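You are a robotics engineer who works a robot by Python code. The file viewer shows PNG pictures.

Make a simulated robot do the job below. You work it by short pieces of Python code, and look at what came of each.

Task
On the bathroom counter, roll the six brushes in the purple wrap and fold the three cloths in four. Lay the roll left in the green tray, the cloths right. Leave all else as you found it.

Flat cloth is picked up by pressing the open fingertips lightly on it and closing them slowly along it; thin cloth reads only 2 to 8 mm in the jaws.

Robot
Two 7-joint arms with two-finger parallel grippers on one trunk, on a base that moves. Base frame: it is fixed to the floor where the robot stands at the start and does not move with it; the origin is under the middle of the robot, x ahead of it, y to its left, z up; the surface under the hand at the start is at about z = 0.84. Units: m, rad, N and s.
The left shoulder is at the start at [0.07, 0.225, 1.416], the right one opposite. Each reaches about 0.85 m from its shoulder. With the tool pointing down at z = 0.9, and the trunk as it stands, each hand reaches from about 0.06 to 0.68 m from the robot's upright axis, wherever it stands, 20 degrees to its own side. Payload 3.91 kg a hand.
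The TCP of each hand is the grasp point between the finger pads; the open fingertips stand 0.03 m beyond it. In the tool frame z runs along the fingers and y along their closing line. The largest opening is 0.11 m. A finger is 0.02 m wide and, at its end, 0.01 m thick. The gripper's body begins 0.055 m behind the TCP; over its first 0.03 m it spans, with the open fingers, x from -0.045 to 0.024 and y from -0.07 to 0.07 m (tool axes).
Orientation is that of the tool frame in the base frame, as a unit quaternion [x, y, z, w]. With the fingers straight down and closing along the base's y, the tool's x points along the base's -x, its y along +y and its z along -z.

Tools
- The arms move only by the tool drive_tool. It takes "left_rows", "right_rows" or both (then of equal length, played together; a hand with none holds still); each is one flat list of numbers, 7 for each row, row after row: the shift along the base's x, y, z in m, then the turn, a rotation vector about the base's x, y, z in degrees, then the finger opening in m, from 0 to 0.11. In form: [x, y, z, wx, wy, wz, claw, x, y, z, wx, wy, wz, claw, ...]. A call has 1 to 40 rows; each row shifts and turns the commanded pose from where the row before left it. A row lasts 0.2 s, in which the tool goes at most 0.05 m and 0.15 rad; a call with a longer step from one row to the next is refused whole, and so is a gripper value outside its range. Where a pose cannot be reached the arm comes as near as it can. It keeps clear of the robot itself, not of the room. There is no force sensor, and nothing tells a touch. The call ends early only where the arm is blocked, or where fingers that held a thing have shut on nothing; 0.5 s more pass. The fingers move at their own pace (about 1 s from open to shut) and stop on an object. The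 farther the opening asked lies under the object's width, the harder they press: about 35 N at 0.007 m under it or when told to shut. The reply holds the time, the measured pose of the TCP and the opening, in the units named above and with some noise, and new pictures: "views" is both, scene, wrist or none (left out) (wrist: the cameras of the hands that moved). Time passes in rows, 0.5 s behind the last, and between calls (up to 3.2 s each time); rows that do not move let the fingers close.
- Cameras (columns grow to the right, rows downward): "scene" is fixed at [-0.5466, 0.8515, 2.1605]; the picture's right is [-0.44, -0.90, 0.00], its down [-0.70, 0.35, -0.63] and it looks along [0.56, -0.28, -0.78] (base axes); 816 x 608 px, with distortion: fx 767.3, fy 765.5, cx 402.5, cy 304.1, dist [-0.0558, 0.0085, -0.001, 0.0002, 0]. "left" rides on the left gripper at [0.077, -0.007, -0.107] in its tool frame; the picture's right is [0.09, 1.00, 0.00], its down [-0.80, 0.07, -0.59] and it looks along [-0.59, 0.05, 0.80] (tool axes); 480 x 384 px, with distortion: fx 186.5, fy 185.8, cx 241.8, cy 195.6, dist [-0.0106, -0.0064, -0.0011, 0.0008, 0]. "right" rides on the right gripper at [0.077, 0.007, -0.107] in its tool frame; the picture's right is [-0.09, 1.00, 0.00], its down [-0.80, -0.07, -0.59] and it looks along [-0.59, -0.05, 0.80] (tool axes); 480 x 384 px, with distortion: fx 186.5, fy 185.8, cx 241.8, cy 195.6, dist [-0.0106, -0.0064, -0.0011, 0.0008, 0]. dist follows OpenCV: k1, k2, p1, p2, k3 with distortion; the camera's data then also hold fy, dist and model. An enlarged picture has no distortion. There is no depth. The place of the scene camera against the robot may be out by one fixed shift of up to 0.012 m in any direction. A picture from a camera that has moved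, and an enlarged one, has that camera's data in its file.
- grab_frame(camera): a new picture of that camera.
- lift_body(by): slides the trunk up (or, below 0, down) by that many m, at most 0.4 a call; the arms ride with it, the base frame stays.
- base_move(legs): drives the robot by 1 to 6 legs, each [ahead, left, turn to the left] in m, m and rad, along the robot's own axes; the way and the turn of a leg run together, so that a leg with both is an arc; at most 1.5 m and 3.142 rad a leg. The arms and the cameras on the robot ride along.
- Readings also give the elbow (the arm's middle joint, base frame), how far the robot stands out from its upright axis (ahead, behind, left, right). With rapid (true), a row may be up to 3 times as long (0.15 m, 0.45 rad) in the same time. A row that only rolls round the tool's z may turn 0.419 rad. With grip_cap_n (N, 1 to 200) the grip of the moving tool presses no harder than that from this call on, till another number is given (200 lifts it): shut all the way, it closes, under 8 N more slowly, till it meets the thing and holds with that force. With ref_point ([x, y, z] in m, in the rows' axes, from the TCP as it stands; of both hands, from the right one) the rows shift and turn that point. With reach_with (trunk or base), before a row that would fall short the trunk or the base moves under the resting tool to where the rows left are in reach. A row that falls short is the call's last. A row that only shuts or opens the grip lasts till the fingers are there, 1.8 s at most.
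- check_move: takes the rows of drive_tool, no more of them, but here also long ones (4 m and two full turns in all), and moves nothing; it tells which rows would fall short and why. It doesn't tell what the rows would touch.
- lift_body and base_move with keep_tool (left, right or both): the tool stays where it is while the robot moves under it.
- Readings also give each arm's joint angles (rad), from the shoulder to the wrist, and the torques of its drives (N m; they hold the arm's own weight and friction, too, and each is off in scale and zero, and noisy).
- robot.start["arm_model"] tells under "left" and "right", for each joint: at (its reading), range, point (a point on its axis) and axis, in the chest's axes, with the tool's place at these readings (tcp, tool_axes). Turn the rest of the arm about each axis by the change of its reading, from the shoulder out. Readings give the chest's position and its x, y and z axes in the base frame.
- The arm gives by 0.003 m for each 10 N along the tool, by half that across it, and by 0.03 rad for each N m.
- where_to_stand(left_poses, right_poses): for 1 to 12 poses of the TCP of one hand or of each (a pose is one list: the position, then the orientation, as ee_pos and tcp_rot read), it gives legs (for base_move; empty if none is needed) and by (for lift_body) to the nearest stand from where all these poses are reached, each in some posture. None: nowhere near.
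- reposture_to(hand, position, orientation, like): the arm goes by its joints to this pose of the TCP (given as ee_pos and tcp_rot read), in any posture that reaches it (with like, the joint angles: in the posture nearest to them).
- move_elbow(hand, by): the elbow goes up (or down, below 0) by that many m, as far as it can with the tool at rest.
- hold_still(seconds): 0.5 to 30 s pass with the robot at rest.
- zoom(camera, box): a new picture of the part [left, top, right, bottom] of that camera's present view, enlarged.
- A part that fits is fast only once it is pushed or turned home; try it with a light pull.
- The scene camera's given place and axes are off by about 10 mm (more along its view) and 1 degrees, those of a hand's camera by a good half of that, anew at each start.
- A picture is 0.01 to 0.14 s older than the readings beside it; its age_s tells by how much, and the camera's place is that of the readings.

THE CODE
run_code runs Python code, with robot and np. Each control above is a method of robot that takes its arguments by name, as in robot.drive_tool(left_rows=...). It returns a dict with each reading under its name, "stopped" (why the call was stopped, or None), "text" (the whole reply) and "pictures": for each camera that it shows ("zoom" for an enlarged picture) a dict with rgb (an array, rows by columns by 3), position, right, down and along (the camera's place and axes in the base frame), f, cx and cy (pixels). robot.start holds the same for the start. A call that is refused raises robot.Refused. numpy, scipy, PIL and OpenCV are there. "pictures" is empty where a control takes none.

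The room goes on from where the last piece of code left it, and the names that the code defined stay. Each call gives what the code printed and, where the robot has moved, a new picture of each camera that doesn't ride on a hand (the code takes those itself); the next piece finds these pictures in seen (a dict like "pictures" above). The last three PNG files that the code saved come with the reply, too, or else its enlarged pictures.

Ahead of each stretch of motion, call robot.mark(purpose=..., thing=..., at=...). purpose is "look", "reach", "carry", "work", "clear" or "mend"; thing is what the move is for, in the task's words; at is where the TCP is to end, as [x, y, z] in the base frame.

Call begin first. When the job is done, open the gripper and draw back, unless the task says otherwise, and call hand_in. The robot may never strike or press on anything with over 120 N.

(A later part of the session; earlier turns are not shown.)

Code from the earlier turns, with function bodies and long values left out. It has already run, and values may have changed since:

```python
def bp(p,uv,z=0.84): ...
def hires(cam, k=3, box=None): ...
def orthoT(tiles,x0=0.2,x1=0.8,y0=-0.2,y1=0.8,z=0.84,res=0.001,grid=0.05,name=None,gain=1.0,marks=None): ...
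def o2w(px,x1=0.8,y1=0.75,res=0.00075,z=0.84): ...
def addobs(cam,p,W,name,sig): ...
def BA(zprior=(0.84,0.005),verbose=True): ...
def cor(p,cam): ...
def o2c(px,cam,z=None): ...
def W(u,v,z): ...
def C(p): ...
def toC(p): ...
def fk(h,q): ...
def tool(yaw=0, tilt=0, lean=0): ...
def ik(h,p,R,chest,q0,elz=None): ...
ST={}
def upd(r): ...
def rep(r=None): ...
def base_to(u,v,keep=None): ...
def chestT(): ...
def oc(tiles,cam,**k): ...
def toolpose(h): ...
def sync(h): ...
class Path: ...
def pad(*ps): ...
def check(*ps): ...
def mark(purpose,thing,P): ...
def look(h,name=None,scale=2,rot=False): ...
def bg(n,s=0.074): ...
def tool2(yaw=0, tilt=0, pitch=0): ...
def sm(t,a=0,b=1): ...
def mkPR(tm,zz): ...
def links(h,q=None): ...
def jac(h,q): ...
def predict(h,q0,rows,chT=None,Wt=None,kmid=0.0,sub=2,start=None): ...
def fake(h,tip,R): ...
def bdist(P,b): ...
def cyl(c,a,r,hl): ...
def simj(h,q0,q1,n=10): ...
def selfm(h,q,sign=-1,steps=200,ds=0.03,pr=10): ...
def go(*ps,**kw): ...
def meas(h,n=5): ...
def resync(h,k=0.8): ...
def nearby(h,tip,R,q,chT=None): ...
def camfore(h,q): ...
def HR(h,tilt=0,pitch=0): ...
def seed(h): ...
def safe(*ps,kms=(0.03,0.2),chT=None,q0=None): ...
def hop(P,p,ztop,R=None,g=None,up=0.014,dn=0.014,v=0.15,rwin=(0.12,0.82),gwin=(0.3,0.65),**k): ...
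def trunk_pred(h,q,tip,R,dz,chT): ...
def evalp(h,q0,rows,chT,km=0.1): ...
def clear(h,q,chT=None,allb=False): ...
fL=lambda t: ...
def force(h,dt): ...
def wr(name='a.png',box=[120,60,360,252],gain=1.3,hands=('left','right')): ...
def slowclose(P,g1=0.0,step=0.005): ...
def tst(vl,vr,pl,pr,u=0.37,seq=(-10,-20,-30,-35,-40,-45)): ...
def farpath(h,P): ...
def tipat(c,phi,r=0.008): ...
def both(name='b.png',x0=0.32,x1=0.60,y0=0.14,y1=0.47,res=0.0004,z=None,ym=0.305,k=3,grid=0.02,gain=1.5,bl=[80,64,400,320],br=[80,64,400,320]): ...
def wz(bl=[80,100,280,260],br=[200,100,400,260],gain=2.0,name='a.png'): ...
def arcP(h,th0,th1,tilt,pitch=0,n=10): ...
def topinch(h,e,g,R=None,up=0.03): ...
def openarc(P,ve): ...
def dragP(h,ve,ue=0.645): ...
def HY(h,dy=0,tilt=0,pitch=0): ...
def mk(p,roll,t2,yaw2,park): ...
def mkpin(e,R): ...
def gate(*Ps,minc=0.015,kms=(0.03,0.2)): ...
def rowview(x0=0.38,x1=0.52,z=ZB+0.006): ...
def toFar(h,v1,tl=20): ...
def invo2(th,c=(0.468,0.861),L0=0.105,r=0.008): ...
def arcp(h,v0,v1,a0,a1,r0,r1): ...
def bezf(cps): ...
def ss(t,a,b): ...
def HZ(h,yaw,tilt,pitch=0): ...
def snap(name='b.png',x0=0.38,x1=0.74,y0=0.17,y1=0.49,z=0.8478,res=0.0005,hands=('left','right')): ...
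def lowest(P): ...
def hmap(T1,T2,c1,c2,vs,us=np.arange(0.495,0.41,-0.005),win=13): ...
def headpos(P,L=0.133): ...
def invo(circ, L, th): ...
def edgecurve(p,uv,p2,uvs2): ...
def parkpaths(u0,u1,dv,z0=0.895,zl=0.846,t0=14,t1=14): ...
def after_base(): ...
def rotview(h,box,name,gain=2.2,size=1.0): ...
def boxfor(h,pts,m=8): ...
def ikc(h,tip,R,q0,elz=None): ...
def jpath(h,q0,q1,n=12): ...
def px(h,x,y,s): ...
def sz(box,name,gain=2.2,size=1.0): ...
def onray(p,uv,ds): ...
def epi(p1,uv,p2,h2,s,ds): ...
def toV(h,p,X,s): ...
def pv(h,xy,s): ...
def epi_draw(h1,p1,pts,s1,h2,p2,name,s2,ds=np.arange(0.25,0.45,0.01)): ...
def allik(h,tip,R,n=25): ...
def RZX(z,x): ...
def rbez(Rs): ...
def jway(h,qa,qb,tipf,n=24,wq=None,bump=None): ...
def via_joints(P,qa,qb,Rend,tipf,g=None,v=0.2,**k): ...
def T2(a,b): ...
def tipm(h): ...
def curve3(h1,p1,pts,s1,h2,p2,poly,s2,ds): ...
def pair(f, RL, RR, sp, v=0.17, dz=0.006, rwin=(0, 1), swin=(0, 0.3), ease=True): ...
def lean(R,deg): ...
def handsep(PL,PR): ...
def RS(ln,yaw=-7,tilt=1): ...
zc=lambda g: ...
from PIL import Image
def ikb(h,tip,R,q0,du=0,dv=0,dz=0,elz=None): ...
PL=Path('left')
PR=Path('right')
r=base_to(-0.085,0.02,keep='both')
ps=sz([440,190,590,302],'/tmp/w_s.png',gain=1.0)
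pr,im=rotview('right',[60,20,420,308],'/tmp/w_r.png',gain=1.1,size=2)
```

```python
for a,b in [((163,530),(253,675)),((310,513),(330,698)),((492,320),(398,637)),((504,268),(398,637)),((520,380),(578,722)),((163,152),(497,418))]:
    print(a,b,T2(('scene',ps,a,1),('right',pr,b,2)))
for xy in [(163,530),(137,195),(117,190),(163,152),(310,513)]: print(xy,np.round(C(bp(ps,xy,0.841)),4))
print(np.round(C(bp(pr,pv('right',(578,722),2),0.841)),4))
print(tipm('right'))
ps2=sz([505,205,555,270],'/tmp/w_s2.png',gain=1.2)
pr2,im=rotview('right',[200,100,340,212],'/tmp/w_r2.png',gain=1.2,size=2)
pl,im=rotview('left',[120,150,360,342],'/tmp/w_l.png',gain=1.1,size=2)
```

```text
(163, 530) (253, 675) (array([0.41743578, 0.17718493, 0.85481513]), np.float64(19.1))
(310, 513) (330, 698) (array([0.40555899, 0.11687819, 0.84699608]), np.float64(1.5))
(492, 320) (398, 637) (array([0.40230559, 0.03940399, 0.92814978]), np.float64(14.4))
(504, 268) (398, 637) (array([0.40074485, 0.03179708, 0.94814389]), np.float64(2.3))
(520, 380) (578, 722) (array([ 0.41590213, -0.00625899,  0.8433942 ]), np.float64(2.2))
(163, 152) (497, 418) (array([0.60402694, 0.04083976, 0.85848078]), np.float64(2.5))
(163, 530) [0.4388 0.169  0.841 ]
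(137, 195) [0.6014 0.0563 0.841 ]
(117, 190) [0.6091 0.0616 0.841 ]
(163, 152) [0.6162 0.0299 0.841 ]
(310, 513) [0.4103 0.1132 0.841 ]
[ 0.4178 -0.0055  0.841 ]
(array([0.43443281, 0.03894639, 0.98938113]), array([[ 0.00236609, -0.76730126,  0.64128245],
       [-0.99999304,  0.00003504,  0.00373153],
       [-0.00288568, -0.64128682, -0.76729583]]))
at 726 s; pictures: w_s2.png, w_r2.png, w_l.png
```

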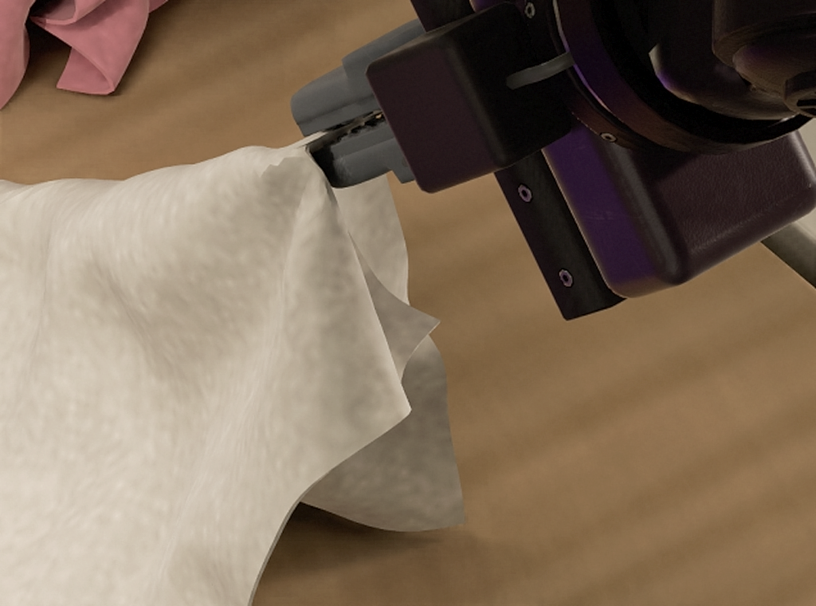

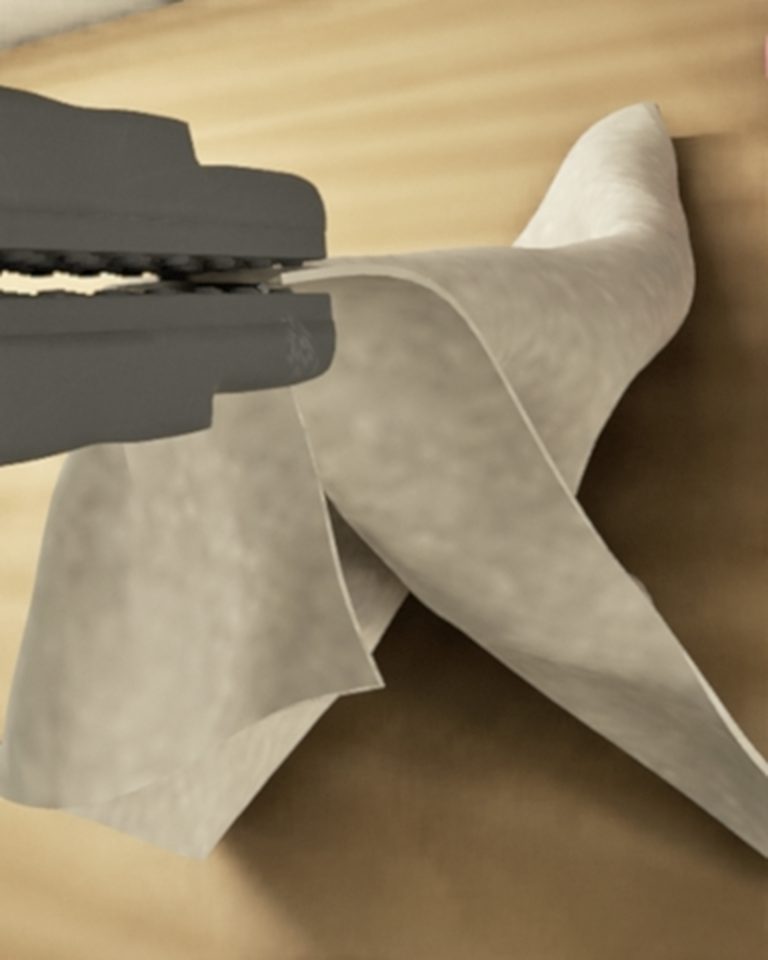

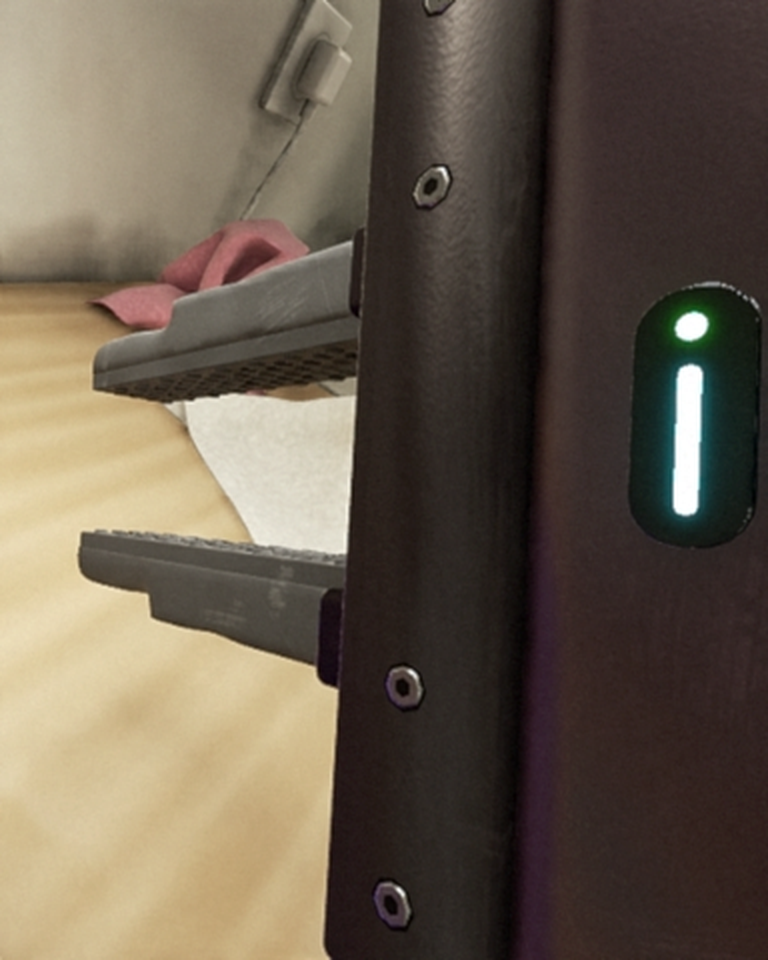

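```python
def pinch_rows(P,g0=0.03):
    for g in (0.022,0.015,0.008):
        if g<g0-0.003: P.hold(1,g)
    P.grip(0.0,1); return P
for xy in [(163,530),(200,528),(240,524),(158,480),(150,400)]: print(xy,np.round(C(bp(ps,xy,0.842)),4))
PL=Path('left'); PR=Path('right')
tg=np.array([0.4425,0.1545,0.8395])
PL.curve(bezf([PL.p.copy(),[0.47,0.20,0.885],tg+[0,0,0.035],tg+[0,0,0.012]]),HZ('left',-30,4.5,0),0.03,v=0.12,rwin=(0,0.95))
PR.hold(len(PL.rows)); print(handsep(PL,PR))
if gate(PL,minc=0.018):
    mark('reach','white cloth',PL); r=go(PL,grip_cap_n=200)
    pl,im=rotview('left',[170,110,310,222],'/tmp/w_l.png',gain=0.9,size=2)
    o=oc([pl],'left',x0=0.40,x1=0.49,y0=0.11,y1=0.20,z=0.842,res=0.00015,grid=0.01,gain=0.9); Image.fromarray(o).save('/tmp/w_o.png')
```

```text
(163, 530) [0.4381 0.1695 0.842 ]
(200, 528) [0.43   0.1563 0.842 ]
(240, 524) [0.422  0.1414 0.842 ]
(158, 480) [0.4613 0.1541 0.842 ]
(150, 400) [0.4992 0.1287 0.842 ]
[0.172 0.154 0.134 0.113 0.093 0.074 0.055 0.038 0.032]
left 9 err 0.000 shel 0.009(fore,r9) cam 0.081 j6 -0.87..-0.26 |j5| 1.38 end [ 0.84  0.44 -1.    1.2  -1.38 -0.67 -0.05]
left 9 err 0.000 shel 0.010(fore,r9) cam 0.081 j6 -0.75..-0.25 |j5| 1.40 end [ 0.8   0.42 -0.93  1.19 -1.4  -0.73 -0.08]
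9 rows: every row is in reach
GATE CLOSED
at 726 s; pictures: scene
```

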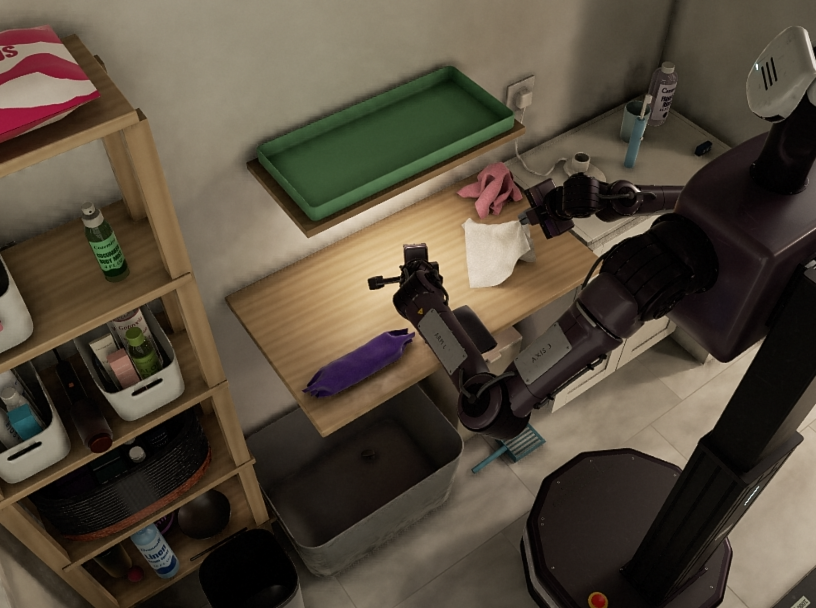

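```python
def tryp(P,q0=None,kms=(0.03,0.2)):
    for km in kms:
        Q,s=evalp(P.h,ST[P.h+'_joint angles'] if q0 is None else q0,P.rows,chestT(),km)
        ch,Rc=chestT(); print(P.h,len(Q),s,np.round(Q[-1],2),'el',np.round(Rc@fk(P.h,Q[-1])[2][3]+ch,2))
    return Q
out=selfm('left',ST['left_joint angles'],-1,60,0.03,10)
for yaw in (-30,-15,0):
    PL=Path('left')
    PL.curve(bezf([PL.p.copy(),[0.47,0.20,0.885],tg+[0,0,0.035],tg+[0,0,0.012]]),HZ('left',yaw,4.5,0),0.03,v=0.12,rwin=(0,0.95))
    print(yaw); tryp(PL,kms=(0.1,)); tryp(PL,out[min(len(out)-1,20)],kms=(0.1,))
```

```text
0 [ 0.14  0.79 -0.32  1.58 -0.6  -0.23 -0.82] el [0.036 0.449 1.13 ] 0.079 ('body', 'counter')
10 [ 0.09  0.64 -0.14  1.57 -0.71 -0.3  -0.95] el [0.029 0.419 1.103] 0.079 ('body', 'counter')
20 [ 0.07  0.49  0.02  1.55 -0.82 -0.4  -1.09] el [0.026 0.383 1.079] 0.079 ('body', 'counter')
30 [ 0.08  0.33  0.18  1.53 -0.91 -0.5  -1.23] el [0.029 0.343 1.061] 0.079 ('body', 'counter')
40 [ 0.11  0.18  0.34  1.52 -0.99 -0.62 -1.37] el [0.037 0.301 1.051] 0.079 ('body', 'counter')
50 [ 0.16  0.03  0.49  1.5  -1.05 -0.74 -1.52] el [0.05  0.259 1.048] 0.079 ('body', 'counter')
-30
left 9 err 0.000 shel 0.012(fore,r9) cam 0.081 j6 -0.83..-0.26 |j5| 1.43 [ 0.74  0.38 -0.8   1.18 -1.43 -0.82 -0.13] el [0.19 0.34 1.14]
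left 9 err 0.000 shel 0.009(fore,r9) cam 0.080 j6 -1.00..-0.41 |j5| 1.35 [ 0.91  0.47 -1.13  1.21 -1.34 -0.58  0.  ] el [0.21 0.36 1.18]
-15
left 9 err 0.000 shel 0.010(fore,r9) cam 0.080 j6 -0.91..-0.26 |j5| 1.33 [ 0.93  0.47 -1.19  1.22 -1.33 -0.57  0.3 ] el [0.21 0.36 1.18]
left 9 err 0.000 shel 0.044(j6,r9) cam 0.063 j6 -1.45..-0.42 |j5| 1.43 [ 0.46  0.06 -0.12  1.18 -1.43 -1.45 -0.32] el [0.14 0.26 1.08]
0
left 10 err 0.000 shel 0.010(fore,r10) cam 0.078 j6 -1.04..-0.26 |j5| 1.37 [ 0.94  0.46 -1.2   1.22 -1.33 -0.58  0.57] el [0.22 0.36 1.18]
left 10 err 0.000 shel 0.044(j6,r10) cam 0.059 j6 -1.54..-0.42 |j5| 1.32 [ 0.4   0.01 -0.06  1.24 -1.27 -1.54 -0.24] el [0.12 0.24 1.07]
at 726 s; pictures: none, as the robot has not moved
```

```python
robot.mark(purpose='reach',thing='white cloth',at=[float(x) for x in W(0.4425,0.1545,0.87)])
r=upd(robot.move_elbow(hand='left',by=-0.065)); sync('left')
PL=Path('left'); PR=Path('right')
PL.curve(bezf([PL.p.copy(),[0.47,0.20,0.885],tg+[0,0,0.035],tg+[0,0,0.012]]),HZ('left',-15,4.5,0),0.03,v=0.12,rwin=(0,0.95))
PR.hold(len(PL.rows)); print(handsep(PL,PR))
if gate(PL,minc=0.018):
    mark('reach','white cloth',PL); r=go(PL,grip_cap_n=200)
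    pl,im=rotview('left',[170,110,310,222],'/tmp/w_l.png',gain=0.9,size=2)
    o=oc([look('left')],'left',x0=0.40,x1=0.49,y0=0.11,y1=0.20,z=0.842,res=0.00015,grid=0.01,gain=0.9); Image.fromarray(o).save('/tmp/w_o.png')
```

```text
[0.171 0.153 0.132 0.11  0.093 0.074 0.049 0.036 0.031]
left 9 err 0.000 shel 0.044(j6,r9) cam 0.058 j6 -1.54..-0.50 |j5| 1.26 end [ 0.39 -0.   -0.03  1.25 -1.24 -1.54 -0.56]
left 9 err 0.002 shel 0.005(j5,r9) cam 0.078 j6 -1.02..-0.37 |j5| 1.33 end [ 1.11  0.49 -1.49  1.26 -1.22 -0.37  0.41]
9 rows: every row is in reach
GATE CLOSED
at 727 s; pictures: scene
```

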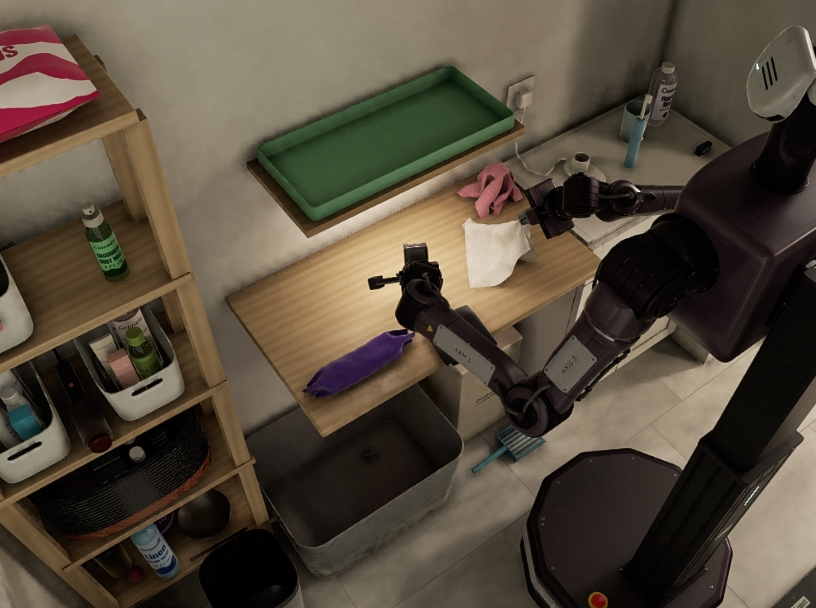

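```python
PL=Path('left'); PR=Path('right')
PL.curve(bezf([PL.p.copy(),[0.47,0.20,0.885],tg+[-0.004,0.002,0.022]]),HZ('left',-6,22,0),0.03,v=0.12,rwin=(0,1))
PR.hold(len(PL.rows)); print(handsep(PL,PR))
if gate(PL,minc=0.018):
    mark('reach','white cloth',PL); r=go(PL,grip_cap_n=200)
    out=selfm('left',ST['left_joint angles'],-1,80,0.03,10)
    PL=Path('left'); PL.curve(bezf([PL.p.copy(),tg+[0,0,0.015],tg]),HZ('left',-15,4.5,0),0.03,v=0.06,rwin=(0,0.8))
    tryp(PL); tryp(PL,out[-1])
    o=oc(hires('left',3,[160,64,320,320]),'left',x0=0.40,x1=0.49,y0=0.11,y1=0.20,z=0.842,res=0.00015,grid=0.01,gain=0.9); Image.fromarray(o).save('/tmp/w_o.png')
```

```text
[0.171 0.154 0.134 0.115 0.098 0.077 0.047 0.031]
left 8 err 0.000  cam 0.074 j6 -1.27..-0.50 |j5| 0.85 end [ 0.09  0.22 -0.27  1.67 -0.56 -1.27 -0.79]
left 8 err 0.000  cam 0.075 j6 -1.16..-0.46 |j5| 0.89 end [ 0.24  0.39 -0.44  1.63 -0.89 -1.16 -0.3 ]
8 rows: every row is in reach
["left joints allow a turn about the tool's z of: [4.189, -2.269]"]
left tip [0.438  0.1565 0.8619] err mm [-0.4 -0.1  0.5] deg [ 0.2  0.2 -0. ] g 0.029 el [0.03 0.3  1.05] q [ 0.07  0.2  -0.27  1.7  -0.48 -1.3  -0.88]
rows 8 chest z 1.3402 clock 728.9 wall 8s 20:55
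left clear 0.077 ('body', 'counter')
0 [ 0.06  0.19 -0.27  1.7  -0.47 -1.3  -0.9 ] el [0.025 0.291 1.047] 0.077 ('body', 'counter')
10 [ 0.03  0.14 -0.26  1.71 -0.27 -1.32 -1.12] el [0.015 0.275 1.044] 0.077 ('body', 'counter')
20 [ 0.01  0.09 -0.25  1.72 -0.07 -1.32 -1.33] el [0.008 0.26  1.042] 0.077 ('body', 'counter')
30 [-0.    0.03 -0.26  1.72  0.13 -1.32 -1.55] el [0.005 0.245 1.041] 0.077 ('body', 'counter')
35 [-0.01  0.01 -0.26  1.71  0.23 -1.32 -1.65] el [0.004 0.237 1.041] 0.077 ('body', 'counter')
left 5 err 0.000 shel 0.055(j6,r4) cam 0.068 j6 -1.57..-1.33 |j5| 0.70 [ 0.27 -0.02 -0.06  1.36 -0.7  -1.55 -1.06] el [0.09 0.23 1.06]
left 5 err 0.000 shel 0.055(j6,r4) cam 0.066 j6 -1.56..-1.33 |j5| 0.76 [ 0.28 -0.02 -0.06  1.35 -0.75 -1.55 -1.02] el [0.09 0.23 1.06]
left 5 err 0.000  cam 0.081 j6 -1.58..-1.36 |j5| 0.19 [ 0.22 -0.05 -0.18  1.42  0.07 -1.56 -1.71] el [0.07 0.22 1.05]
left 5 err 0.000  cam 0.080 j6 -1.58..-1.36 |j5| 0.19 [ 0.22 -0.04 -0.14  1.42 -0.19 -1.56 -1.5 ] el [0.07 0.22 1.05]
at 729 s; pictures: scene, w_o.png
```

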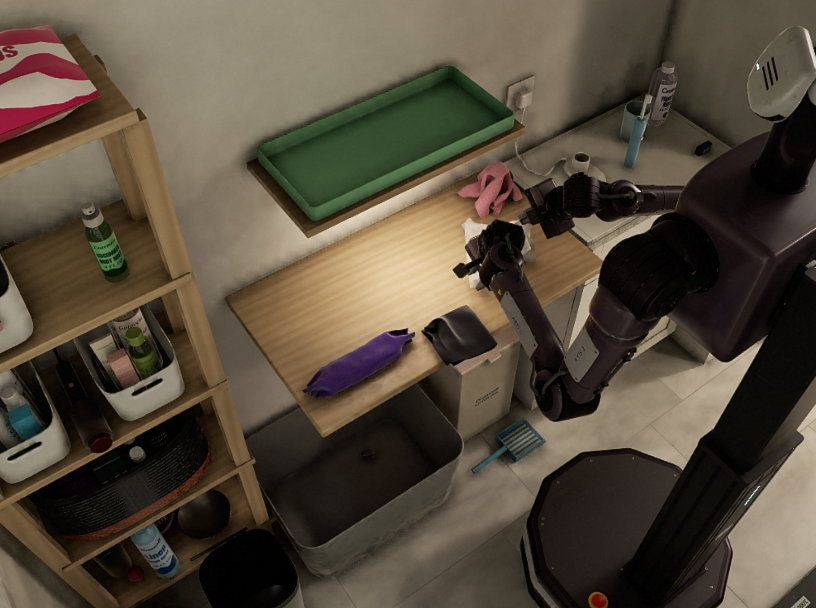

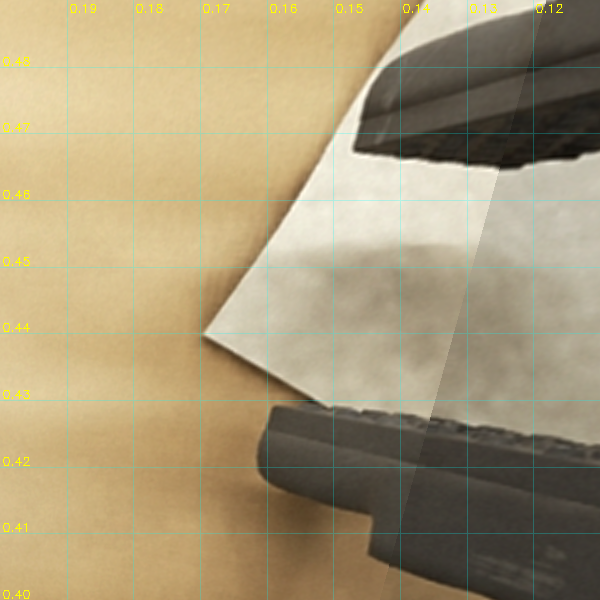

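```python
tg=np.array([0.4425,0.153,0.8398])
PL=Path('left'); PL.curve(bezf([PL.p.copy(),tg+[0,0,0.015],tg]),HZ('left',-22,4.5,0),0.03,v=0.06,rwin=(0,0.8))
PR=Path('right'); PR.hold(len(PL.rows)); print(handsep(PL,PR))
if gate(PL,minc=0.018):
    mark('reach','white cloth',PL); r=go(PL,grip_cap_n=200)
    PL=pinch_rows(Path('left')); r=go(PL,grip_cap_n=20)
    pl,im=rotview('left',[170,110,310,222],'/tmp/w_l.png',gain=0.9,size=2)
```

```text
[0.032 0.033 0.035 0.034 0.035]
left 5 err 0.000 shel 0.054(j6,r4) cam 0.070 j6 -1.57..-1.33 |j5| 0.77 end [ 0.29 -0.03 -0.05  1.34 -0.77 -1.55 -1.13]
left 5 err 0.000 shel 0.053(j6,r4) cam 0.068 j6 -1.56..-1.32 |j5| 0.84 end [ 0.3  -0.02 -0.04  1.33 -0.82 -1.54 -1.08]
5 rows: every row is in reach
["left joints allow a turn about the tool's z of: [3.142, -3.142]"]
left tip [0.4424 0.1529 0.842 ] err mm [-0.1 -0.1  2.2] deg [ 0.1  0.1 -0.1] g 0.0288 el [0.09 0.23 1.06] q [ 0.28 -0.03 -0.05  1.36 -0.76 -1.56 -1.14]
rows 5 chest z 1.3404 clock 730.3 wall 5s 20:56
left clear 0.056 ('j6', 'shelf')
["left joints allow a turn about the tool's z of: [3.142, -3.142]"]
left tip [0.4428 0.1528 0.8415] err mm [ 0.3 -0.1  1.7] deg [-0.2  0.1 -0.3] g 0.0022 el [0.09 0.23 1.06] q [ 0.28 -0.04 -0.05  1.36 -0.76 -1.56 -1.14]
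rows 4 chest z 1.3402 clock 733.4 wall 13s 20:56
left clear 0.056 ('j6', 'shelf')
at 734 s; pictures: scene, w_l.png
```

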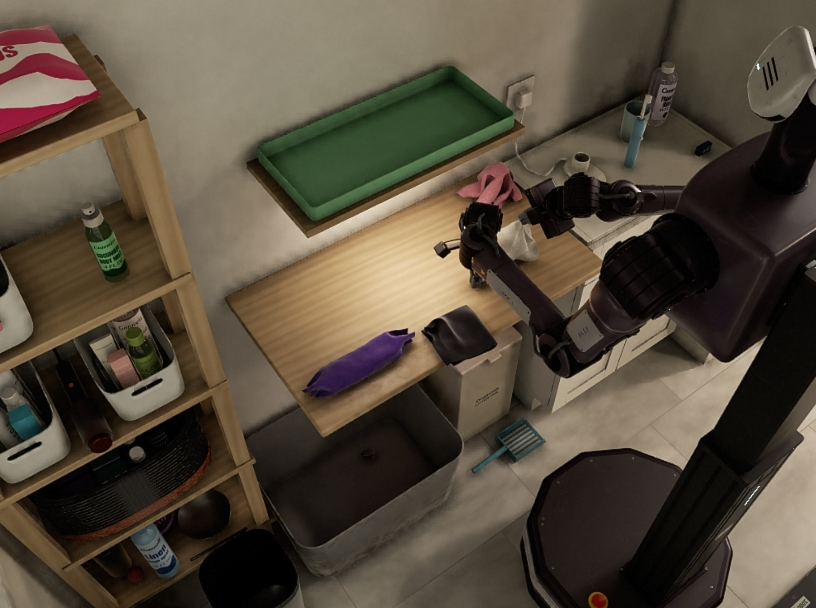

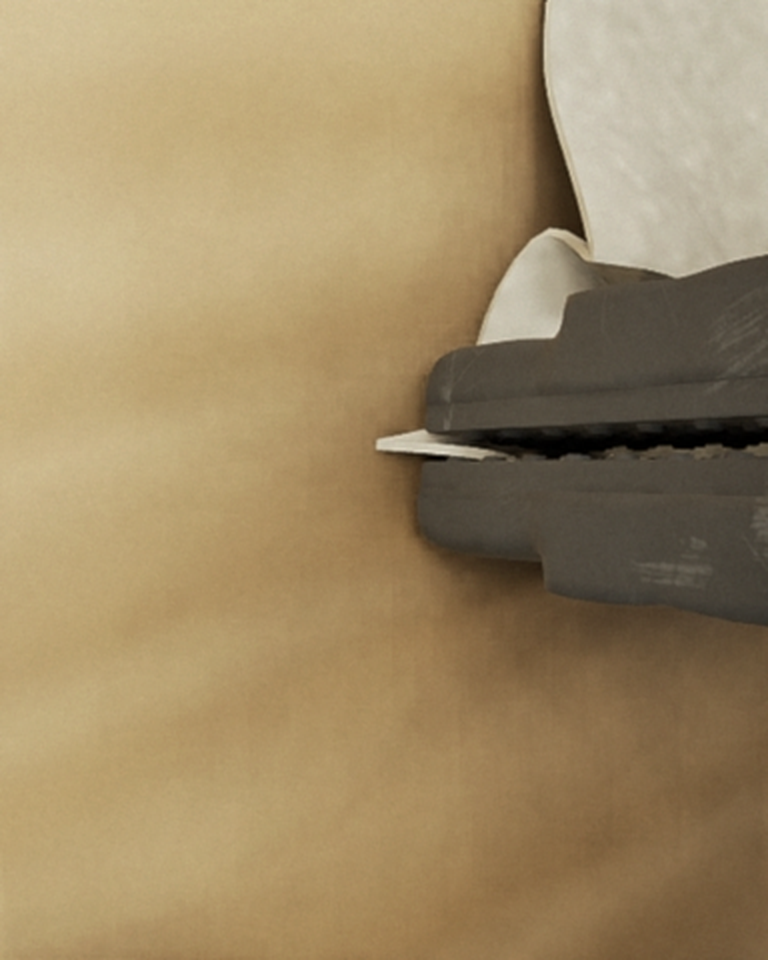

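```python
PL=Path('left'); PR=Path('right')
PL.curve(bezf([PL.p.copy(),[0.43,0.152,0.875],[0.36,0.135,0.90],[0.325,0.125,0.895]]),HZ('left',0,30,0),0.0,v=0.1,n=10)
PR.curve(bezf([PR.p.copy(),[0.42,0.005,0.98],[0.38,-0.055,0.94],[0.36,-0.07,0.90]]),HZ('right',0,35,0),0.0,v=0.15,n=len(PL.rows))
print(len(PL.rows),len(PR.rows),handsep(PL,PR)); print([round(float(np.linalg.norm(a[0]-b[0])),3) for a,b in zip(PL.rows,PR.rows)])
if gate(PL,PR,minc=0.018):
    mark('work','white cloth',PR); r=go(PL,PR)
    o1=oc(hires('left',2),'left',x0=0.27,x1=0.60,y0=-0.16,y1=0.17,z=0.842,res=0.0005,grid=0.02,gain=1.0)
    pr,im=rotview('right',[100,60,400,300],'/tmp/w_r.png',gain=1.1,size=2)
    pl,im=rotview('left',[60,60,400,332],'/tmp/w_l.png',gain=1.1,size=2)
    ps=sz([470,200,620,312],'/tmp/w_s.png',gain=1.0)
```

```text
10 10 [0.038 0.048 0.061 0.069 0.075 0.082 0.093 0.096 0.097 0.097]
[0.186, 0.181, 0.179, 0.179, 0.181, 0.185, 0.19, 0.194, 0.197, 0.198]
left 10 err 0.000 shel 0.057(j6,r1) cam 0.068 j6 -1.55..-1.29 |j5| 0.75 end [ 0.04  0.7  -0.84  2.12 -0.13 -1.29 -0.41]
left 10 err 0.000 shel 0.057(j6,r1) cam 0.068 j6 -1.55..-1.29 |j5| 0.75 end [ 0.05  0.7  -0.84  2.12 -0.16 -1.29 -0.38]
right 10 err 0.000  cam 0.061 j6 -1.49..-1.28 |j5| 0.12 end [ 0.25  0.67 -1.07  2.03  0.11 -1.28 -0.5 ]
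right 10 err 0.000  cam 0.061 j6 -1.49..-1.28 |j5| 0.09 end [ 0.31  0.69 -1.1   2.03 -0.06 -1.28 -0.31]
10 rows: every row is in reach
["left joints allow a turn about the tool's z of: [4.712, -3.491]", "right joints allow a turn about the tool's z of: [2.967, -4.712]"]
left tip [0.3249 0.1249 0.8944] err mm [-0.1 -0.2 -0.6] deg [ 0.1  0.  -0. ] g 0.0022 el [0.02 0.43 1.1 ] q [ 0.07  0.71 -0.88  2.12 -0.13 -1.3  -0.38]
right tip [ 0.3608 -0.0704  0.9004] err mm [ 0.8 -0.4  0.4] deg [-0.1 -0.1 -0.2] g 0.0026 el [ 0.05 -0.38  1.1 ] q [ 0.23  0.67 -1.06  2.04  0.15 -1.28 -0.54]
rows 10 chest z 1.3402 clock 736.3 wall 11s 20:57
left clear 0.134 ('body', 'counter')
right clear 0.110 ('body', 'counter')
at 736 s; pictures: scene, w_r.png, w_l.png, w_s.png
```

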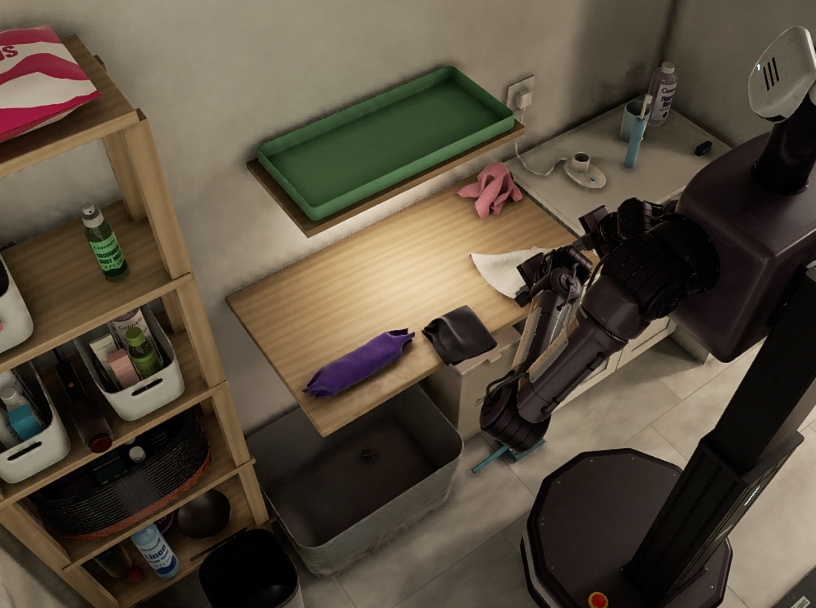

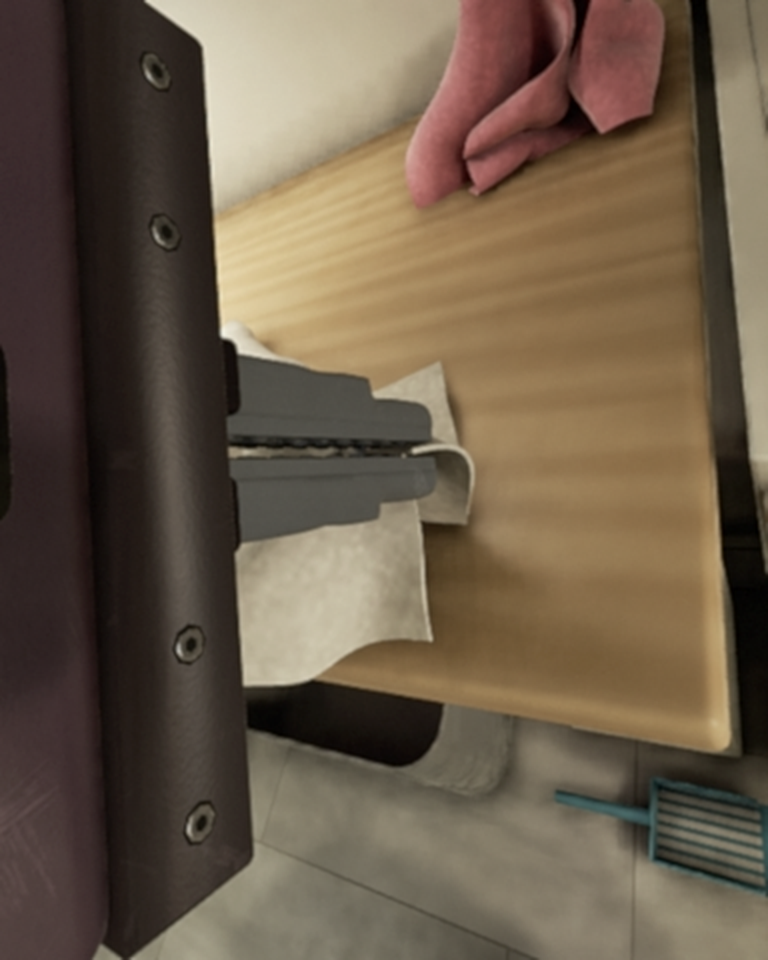

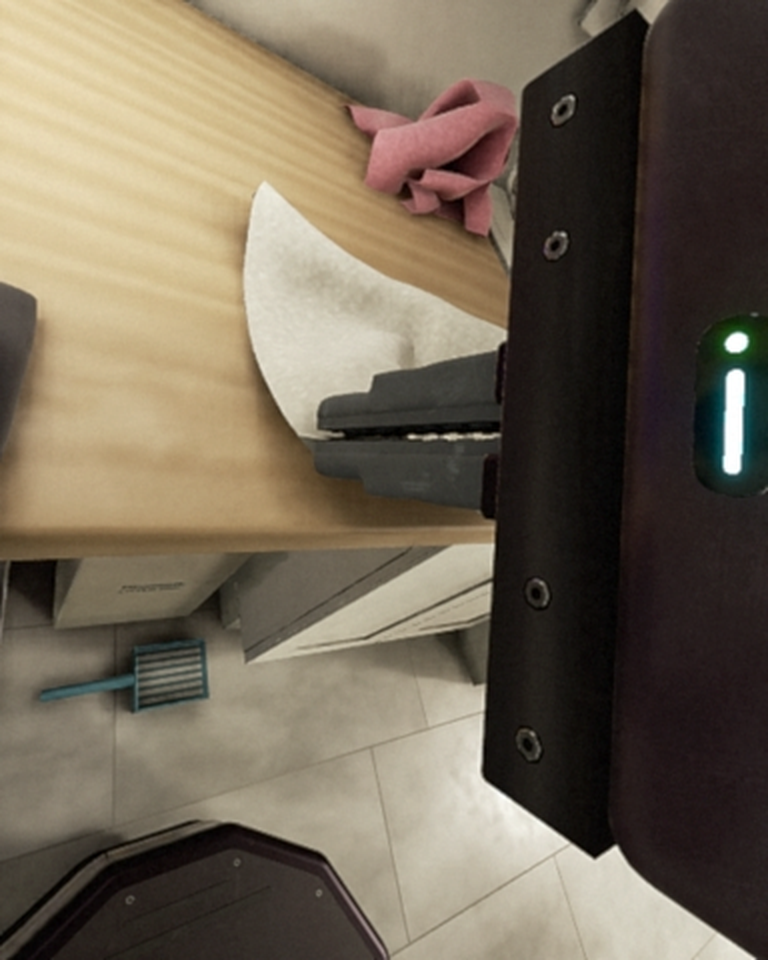

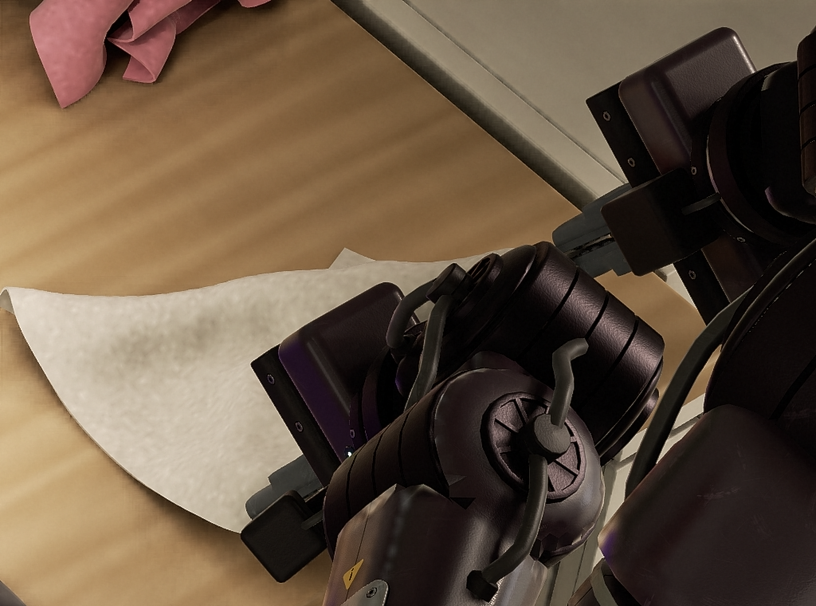

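```python
G=tipm('right')[0]
for X in onray(pr,pv('right',(432,641),2),np.arange(0.14,0.22,0.01)):
    X=np.array(X); X=X if abs(X[1]+0.06)<0.04 else C(X); print(np.round(X,3),round(float(np.linalg.norm(X-G)),3))
PL=Path('left'); PR=Path('right')
PL.curve(bezf([PL.p.copy(),[0.30,0.125,0.89],[0.297,0.122,0.868]]),HZ('left',0,40,0),0.0,v=0.08,n=6)
PR.curve(bezf([PR.p.copy(),[0.33,-0.072,0.895],[0.333,-0.074,0.858]]),HZ('right',0,42,0),0.0,v=0.1,n=len(PL.rows))
print(len(PL.rows),len(PR.rows),handsep(PL,PR)); print([round(float(np.linalg.norm(a[0]-b[0])),3) for a,b in zip(PL.rows,PR.rows)])
if gate(PL,PR,minc=0.018):
    mark('work','white cloth',PR); r=go(PL,PR)
    pr,im=rotview('right',[100,60,400,300],'/tmp/w_r.png',gain=1.1,size=2)
```

```text
[ 0.314 -0.085  0.892] 0.05
[ 0.316 -0.081  0.883] 0.049
[ 0.319 -0.076  0.875] 0.049
[ 0.322 -0.072  0.866] 0.052
[ 0.324 -0.067  0.858] 0.056
[ 0.327 -0.063  0.849] 0.062
[ 0.33  -0.058  0.841] 0.068
[ 0.332 -0.054  0.832] 0.076
6 6 [0.097 0.098 0.099 0.099 0.098 0.098]
[0.198, 0.199, 0.199, 0.199, 0.2, 0.2]
left 6 err 0.000  cam 0.072 j6 -1.28..-1.22 |j5| 0.73 end [ 0.76  0.79 -1.98  2.07  0.73 -1.22 -0.4 ]
left 6 err 0.000  cam 0.072 j6 -1.28..-1.23 |j5| 0.69 end [ 0.79  0.79 -2.01  2.07  0.69 -1.23 -0.35]
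right 6 err 0.000  cam 0.072 j6 -1.28..-1.17 |j5| 0.67 end [ 0.61  0.72 -1.75  1.94  0.67 -1.17 -0.49]
right 6 err 0.000  cam 0.072 j6 -1.28..-1.19 |j5| 0.62 end [ 0.67  0.72 -1.81  1.95  0.62 -1.19 -0.4 ]
6 rows: every row is in reach
["left joints allow a turn about the tool's z of: [5.061, -4.887]", "right joints allow a turn about the tool's z of: [4.538, -4.887]"]
left tip [0.2972 0.1219 0.8678] err mm [ 0.3 -0.1 -0.1] deg [ 0.3  0.3 -0.1] g 0.0022 el [0.14 0.44 1.18] q [ 0.8   0.77 -2.03  2.07  0.71 -1.25 -0.36]
right tip [ 0.3339 -0.0752  0.8577] err mm [ 1.  -1.2 -0.2] deg [-0.1  0.2 -0.1] g 0.0026 el [ 0.11 -0.39  1.14] q [ 0.58  0.73 -1.73  1.95  0.69 -1.16 -0.53]
rows 6 chest z 1.3402 clock 737.9 wall 8s 20:58
left clear 0.120 ('body', 'counter')
right clear 0.091 ('body', 'counter')
at 738 s; pictures: scene, w_r.png
```

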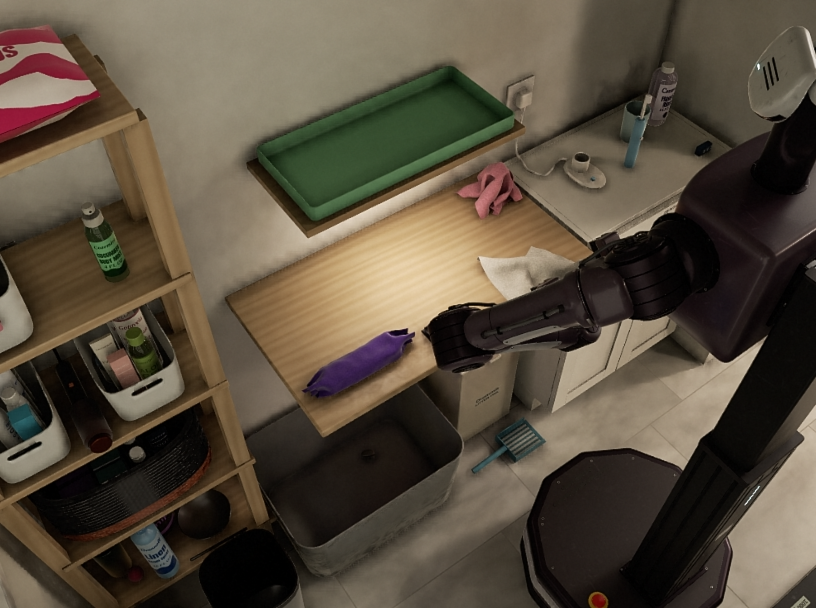

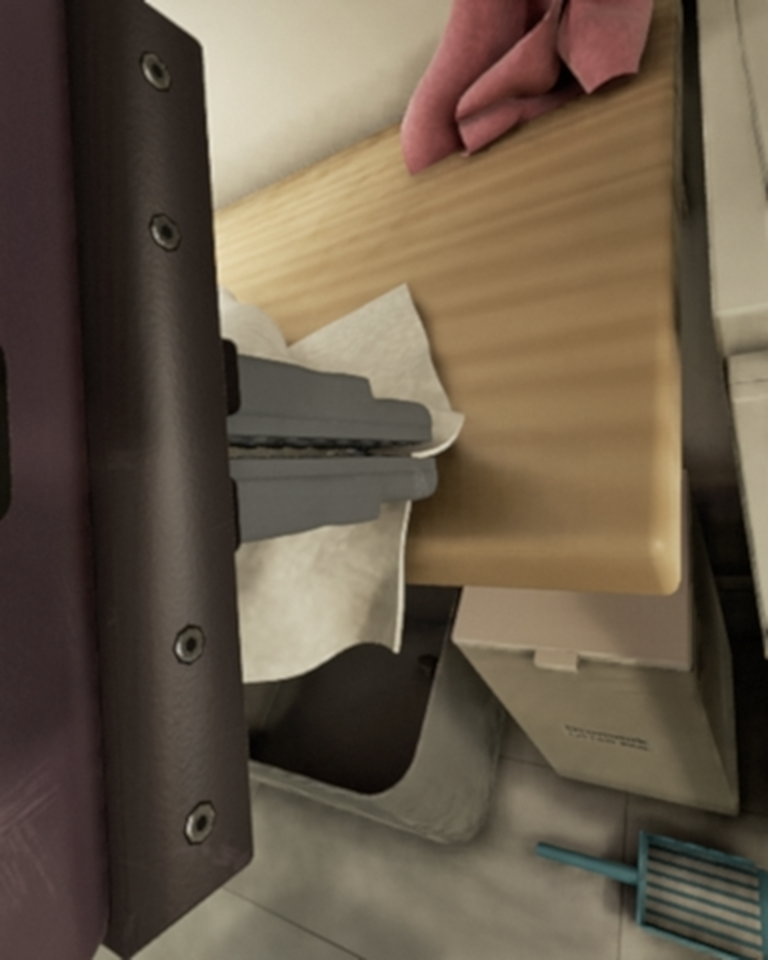

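```python
PR=Path('right'); p0=PR.p.copy()
PR.grip(0.012,1)
PR.curve(bezf([p0,p0+[-0.004,-0.045,0.012],[0.26,-0.135,0.865],[0.245,-0.09,0.84],[0.262,-0.072,0.835]]),HZ('right',0,74,0),0.05,v=0.12,rwin=(0.15,1),gwin=(0.3,0.8))
for r_ in PR.rows: print(np.round(r_[0],3),end=' ')
if gate(PR,minc=0.018):
    mark('reach','white cloth',PR); r=go(PR,grip_cap_n=200)
    pr,im=rotview('right',[140,80,340,240],'/tmp/w_r.png',gain=1.3,size=2)
    pl,im=rotview('left',[0,0,480,384],'/tmp/w_l.png',gain=1.1,size=2)
```

```text
[ 0.333 -0.074  0.858] [ 0.331 -0.083  0.86 ] [ 0.322 -0.099  0.863] [ 0.305 -0.11   0.863] [ 0.286 -0.113  0.86 ] [ 0.268 -0.108  0.854] [ 0.258 -0.094  0.845] [ 0.258 -0.079  0.837] [ 0.262 -0.072  0.835] right 9 err 0.000  cam 0.077 j6 -1.16..-0.20 |j5| 1.43 end [-0.05  0.44 -1.53  1.5   1.41 -0.2  -1.05]
right 9 err 0.000  cam 0.077 j6 -1.16..-0.12 |j5| 1.39 end [-0.13  0.43 -1.41  1.52  1.34 -0.12 -1.09]
9 rows: every row is in reach
["right joints allow a turn about the tool's z of: [4.712, -1.92]"]
right tip [ 0.2621 -0.0727  0.8361] err mm [ 0.  -0.7  1. ] deg [ 0.1 -0.1 -0. ] g 0.0497 el [-0.02 -0.32  1.06] q [ 0.    0.45 -1.61  1.49  1.46 -0.24 -1.03]
rows 9 chest z 1.3408 clock 740.7 wall 9s 20:58
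right clear 0.138 ('body', 'counter')
at 741 s; pictures: scene, w_r.png, w_l.png
```

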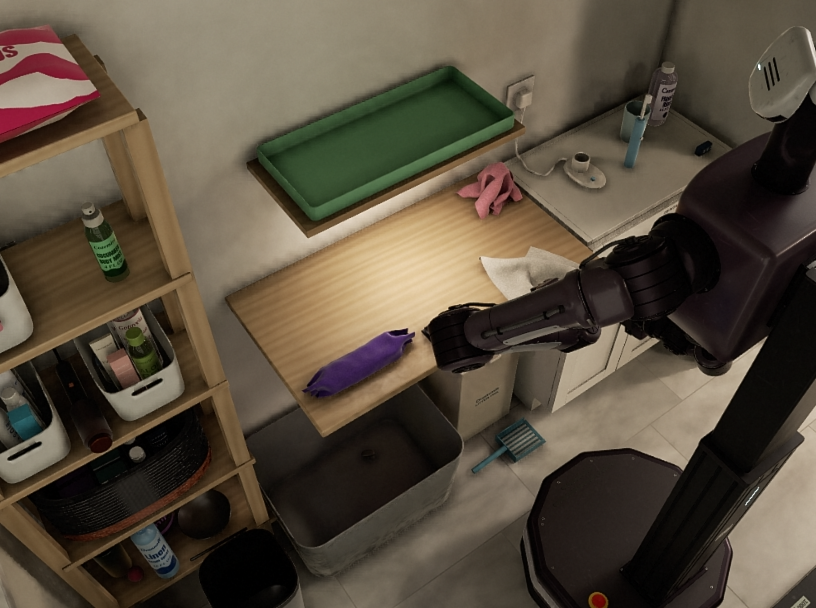

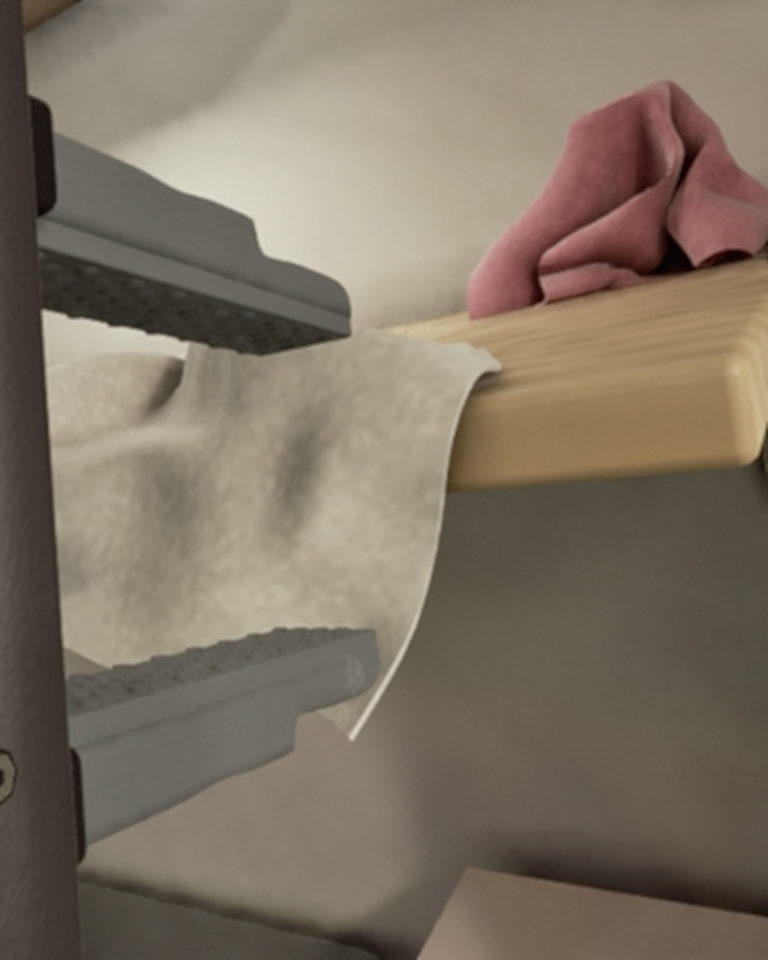

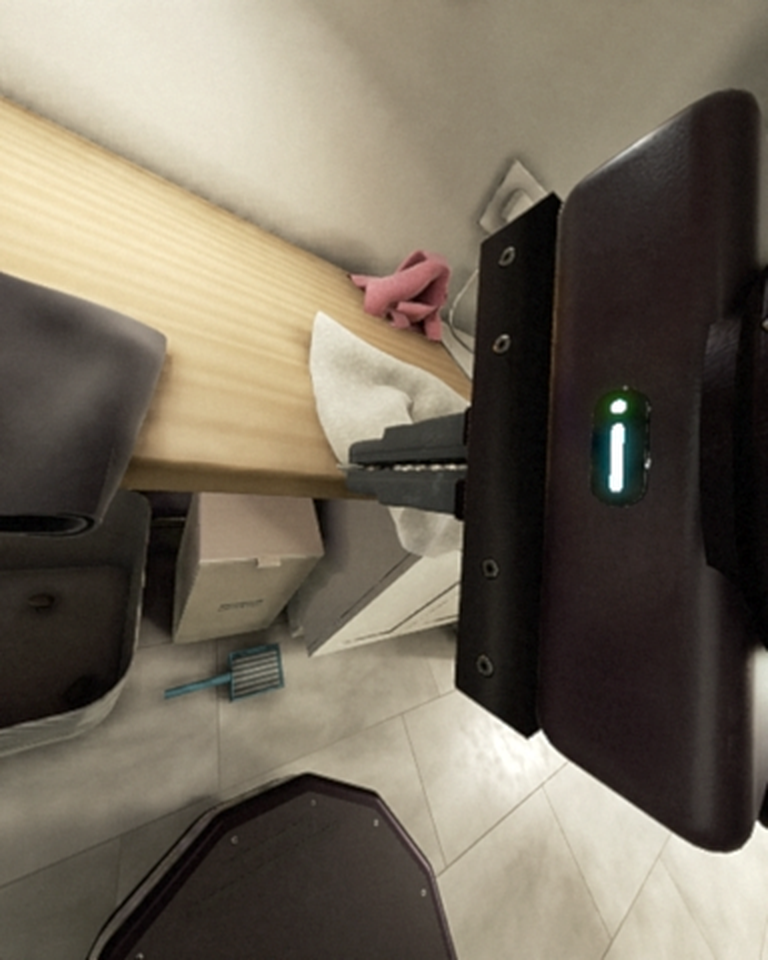

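```python
prA=pr
PR=Path('right'); p0=PR.p.copy()
PR.curve(bezf([p0,[0.262,-0.066,0.812],[0.287,-0.058,0.812]]),HZ('right',0,72,0),0.105,v=0.07,gwin=(0,0.6))
if gate(PR,minc=0.018):
    mark('reach','white cloth',PR); r=go(PR,grip_cap_n=200)
    pr,im=rotview('right',[140,80,340,240],'/tmp/w_r.png',gain=1.3,size=2)
    epi_draw('right',prA,[(352,740),(440,550),(465,400)],2,'right',pr,'/tmp/w_e.png',2,ds=np.arange(0.14,0.26,0.01))
```

```text
right 5 err 0.000  cam 0.081 j6 -0.25..-0.23 |j5| 1.43 end [-0.    0.37 -1.5   1.39  1.33 -0.25 -1.  ]
right 5 err 0.000  cam 0.081 j6 -0.20..-0.11 |j5| 1.41 end [-0.14  0.35 -1.29  1.42  1.21 -0.11 -1.08]
5 rows: every row is in reach
["right joints allow a turn about the tool's z of: [4.712, -2.094]"]
right tip [ 0.2865 -0.0582  0.812 ] err mm [-0.5 -0.2 -0.1] deg [ 0.1 -0.2  0.1] g 0.1054 el [-0.03 -0.3   1.06] q [-0.07  0.37 -1.42  1.41  1.29 -0.18 -1.03]
rows 5 chest z 1.3407 clock 742.8 wall 4s 20:59
right clear 0.111 ('body', 'counter')
Traceback (most recent call last):
  File "code352", line 7, in <module>
    epi_draw('right',prA,[(352,740),(440,550),(465,400)],2,'right',pr,'/tmp/w_e.png',2,ds=np.arange(0.14,0.26,0.01))
    ~~~~~~~~^^^^^^^^^^^^^^^^^^^^^^^^^^^^^^^^^^^^^^^^^^^^^^^^^^^^^^^^^^^^^^^^^^^^^^^^^^^^^^^^^^^^^^^^^^^^^^^^^^^^^^^^
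  File "code259", line 6, in epi_draw
    im=np.array(Image.open(name))
                ~~~~~~~~~~^^^^^^
FileNotFoundError: [Errno 2] No such file or directory: '/tmp/w_e.png'
at 743 s; pictures: scene, w_r.png
```

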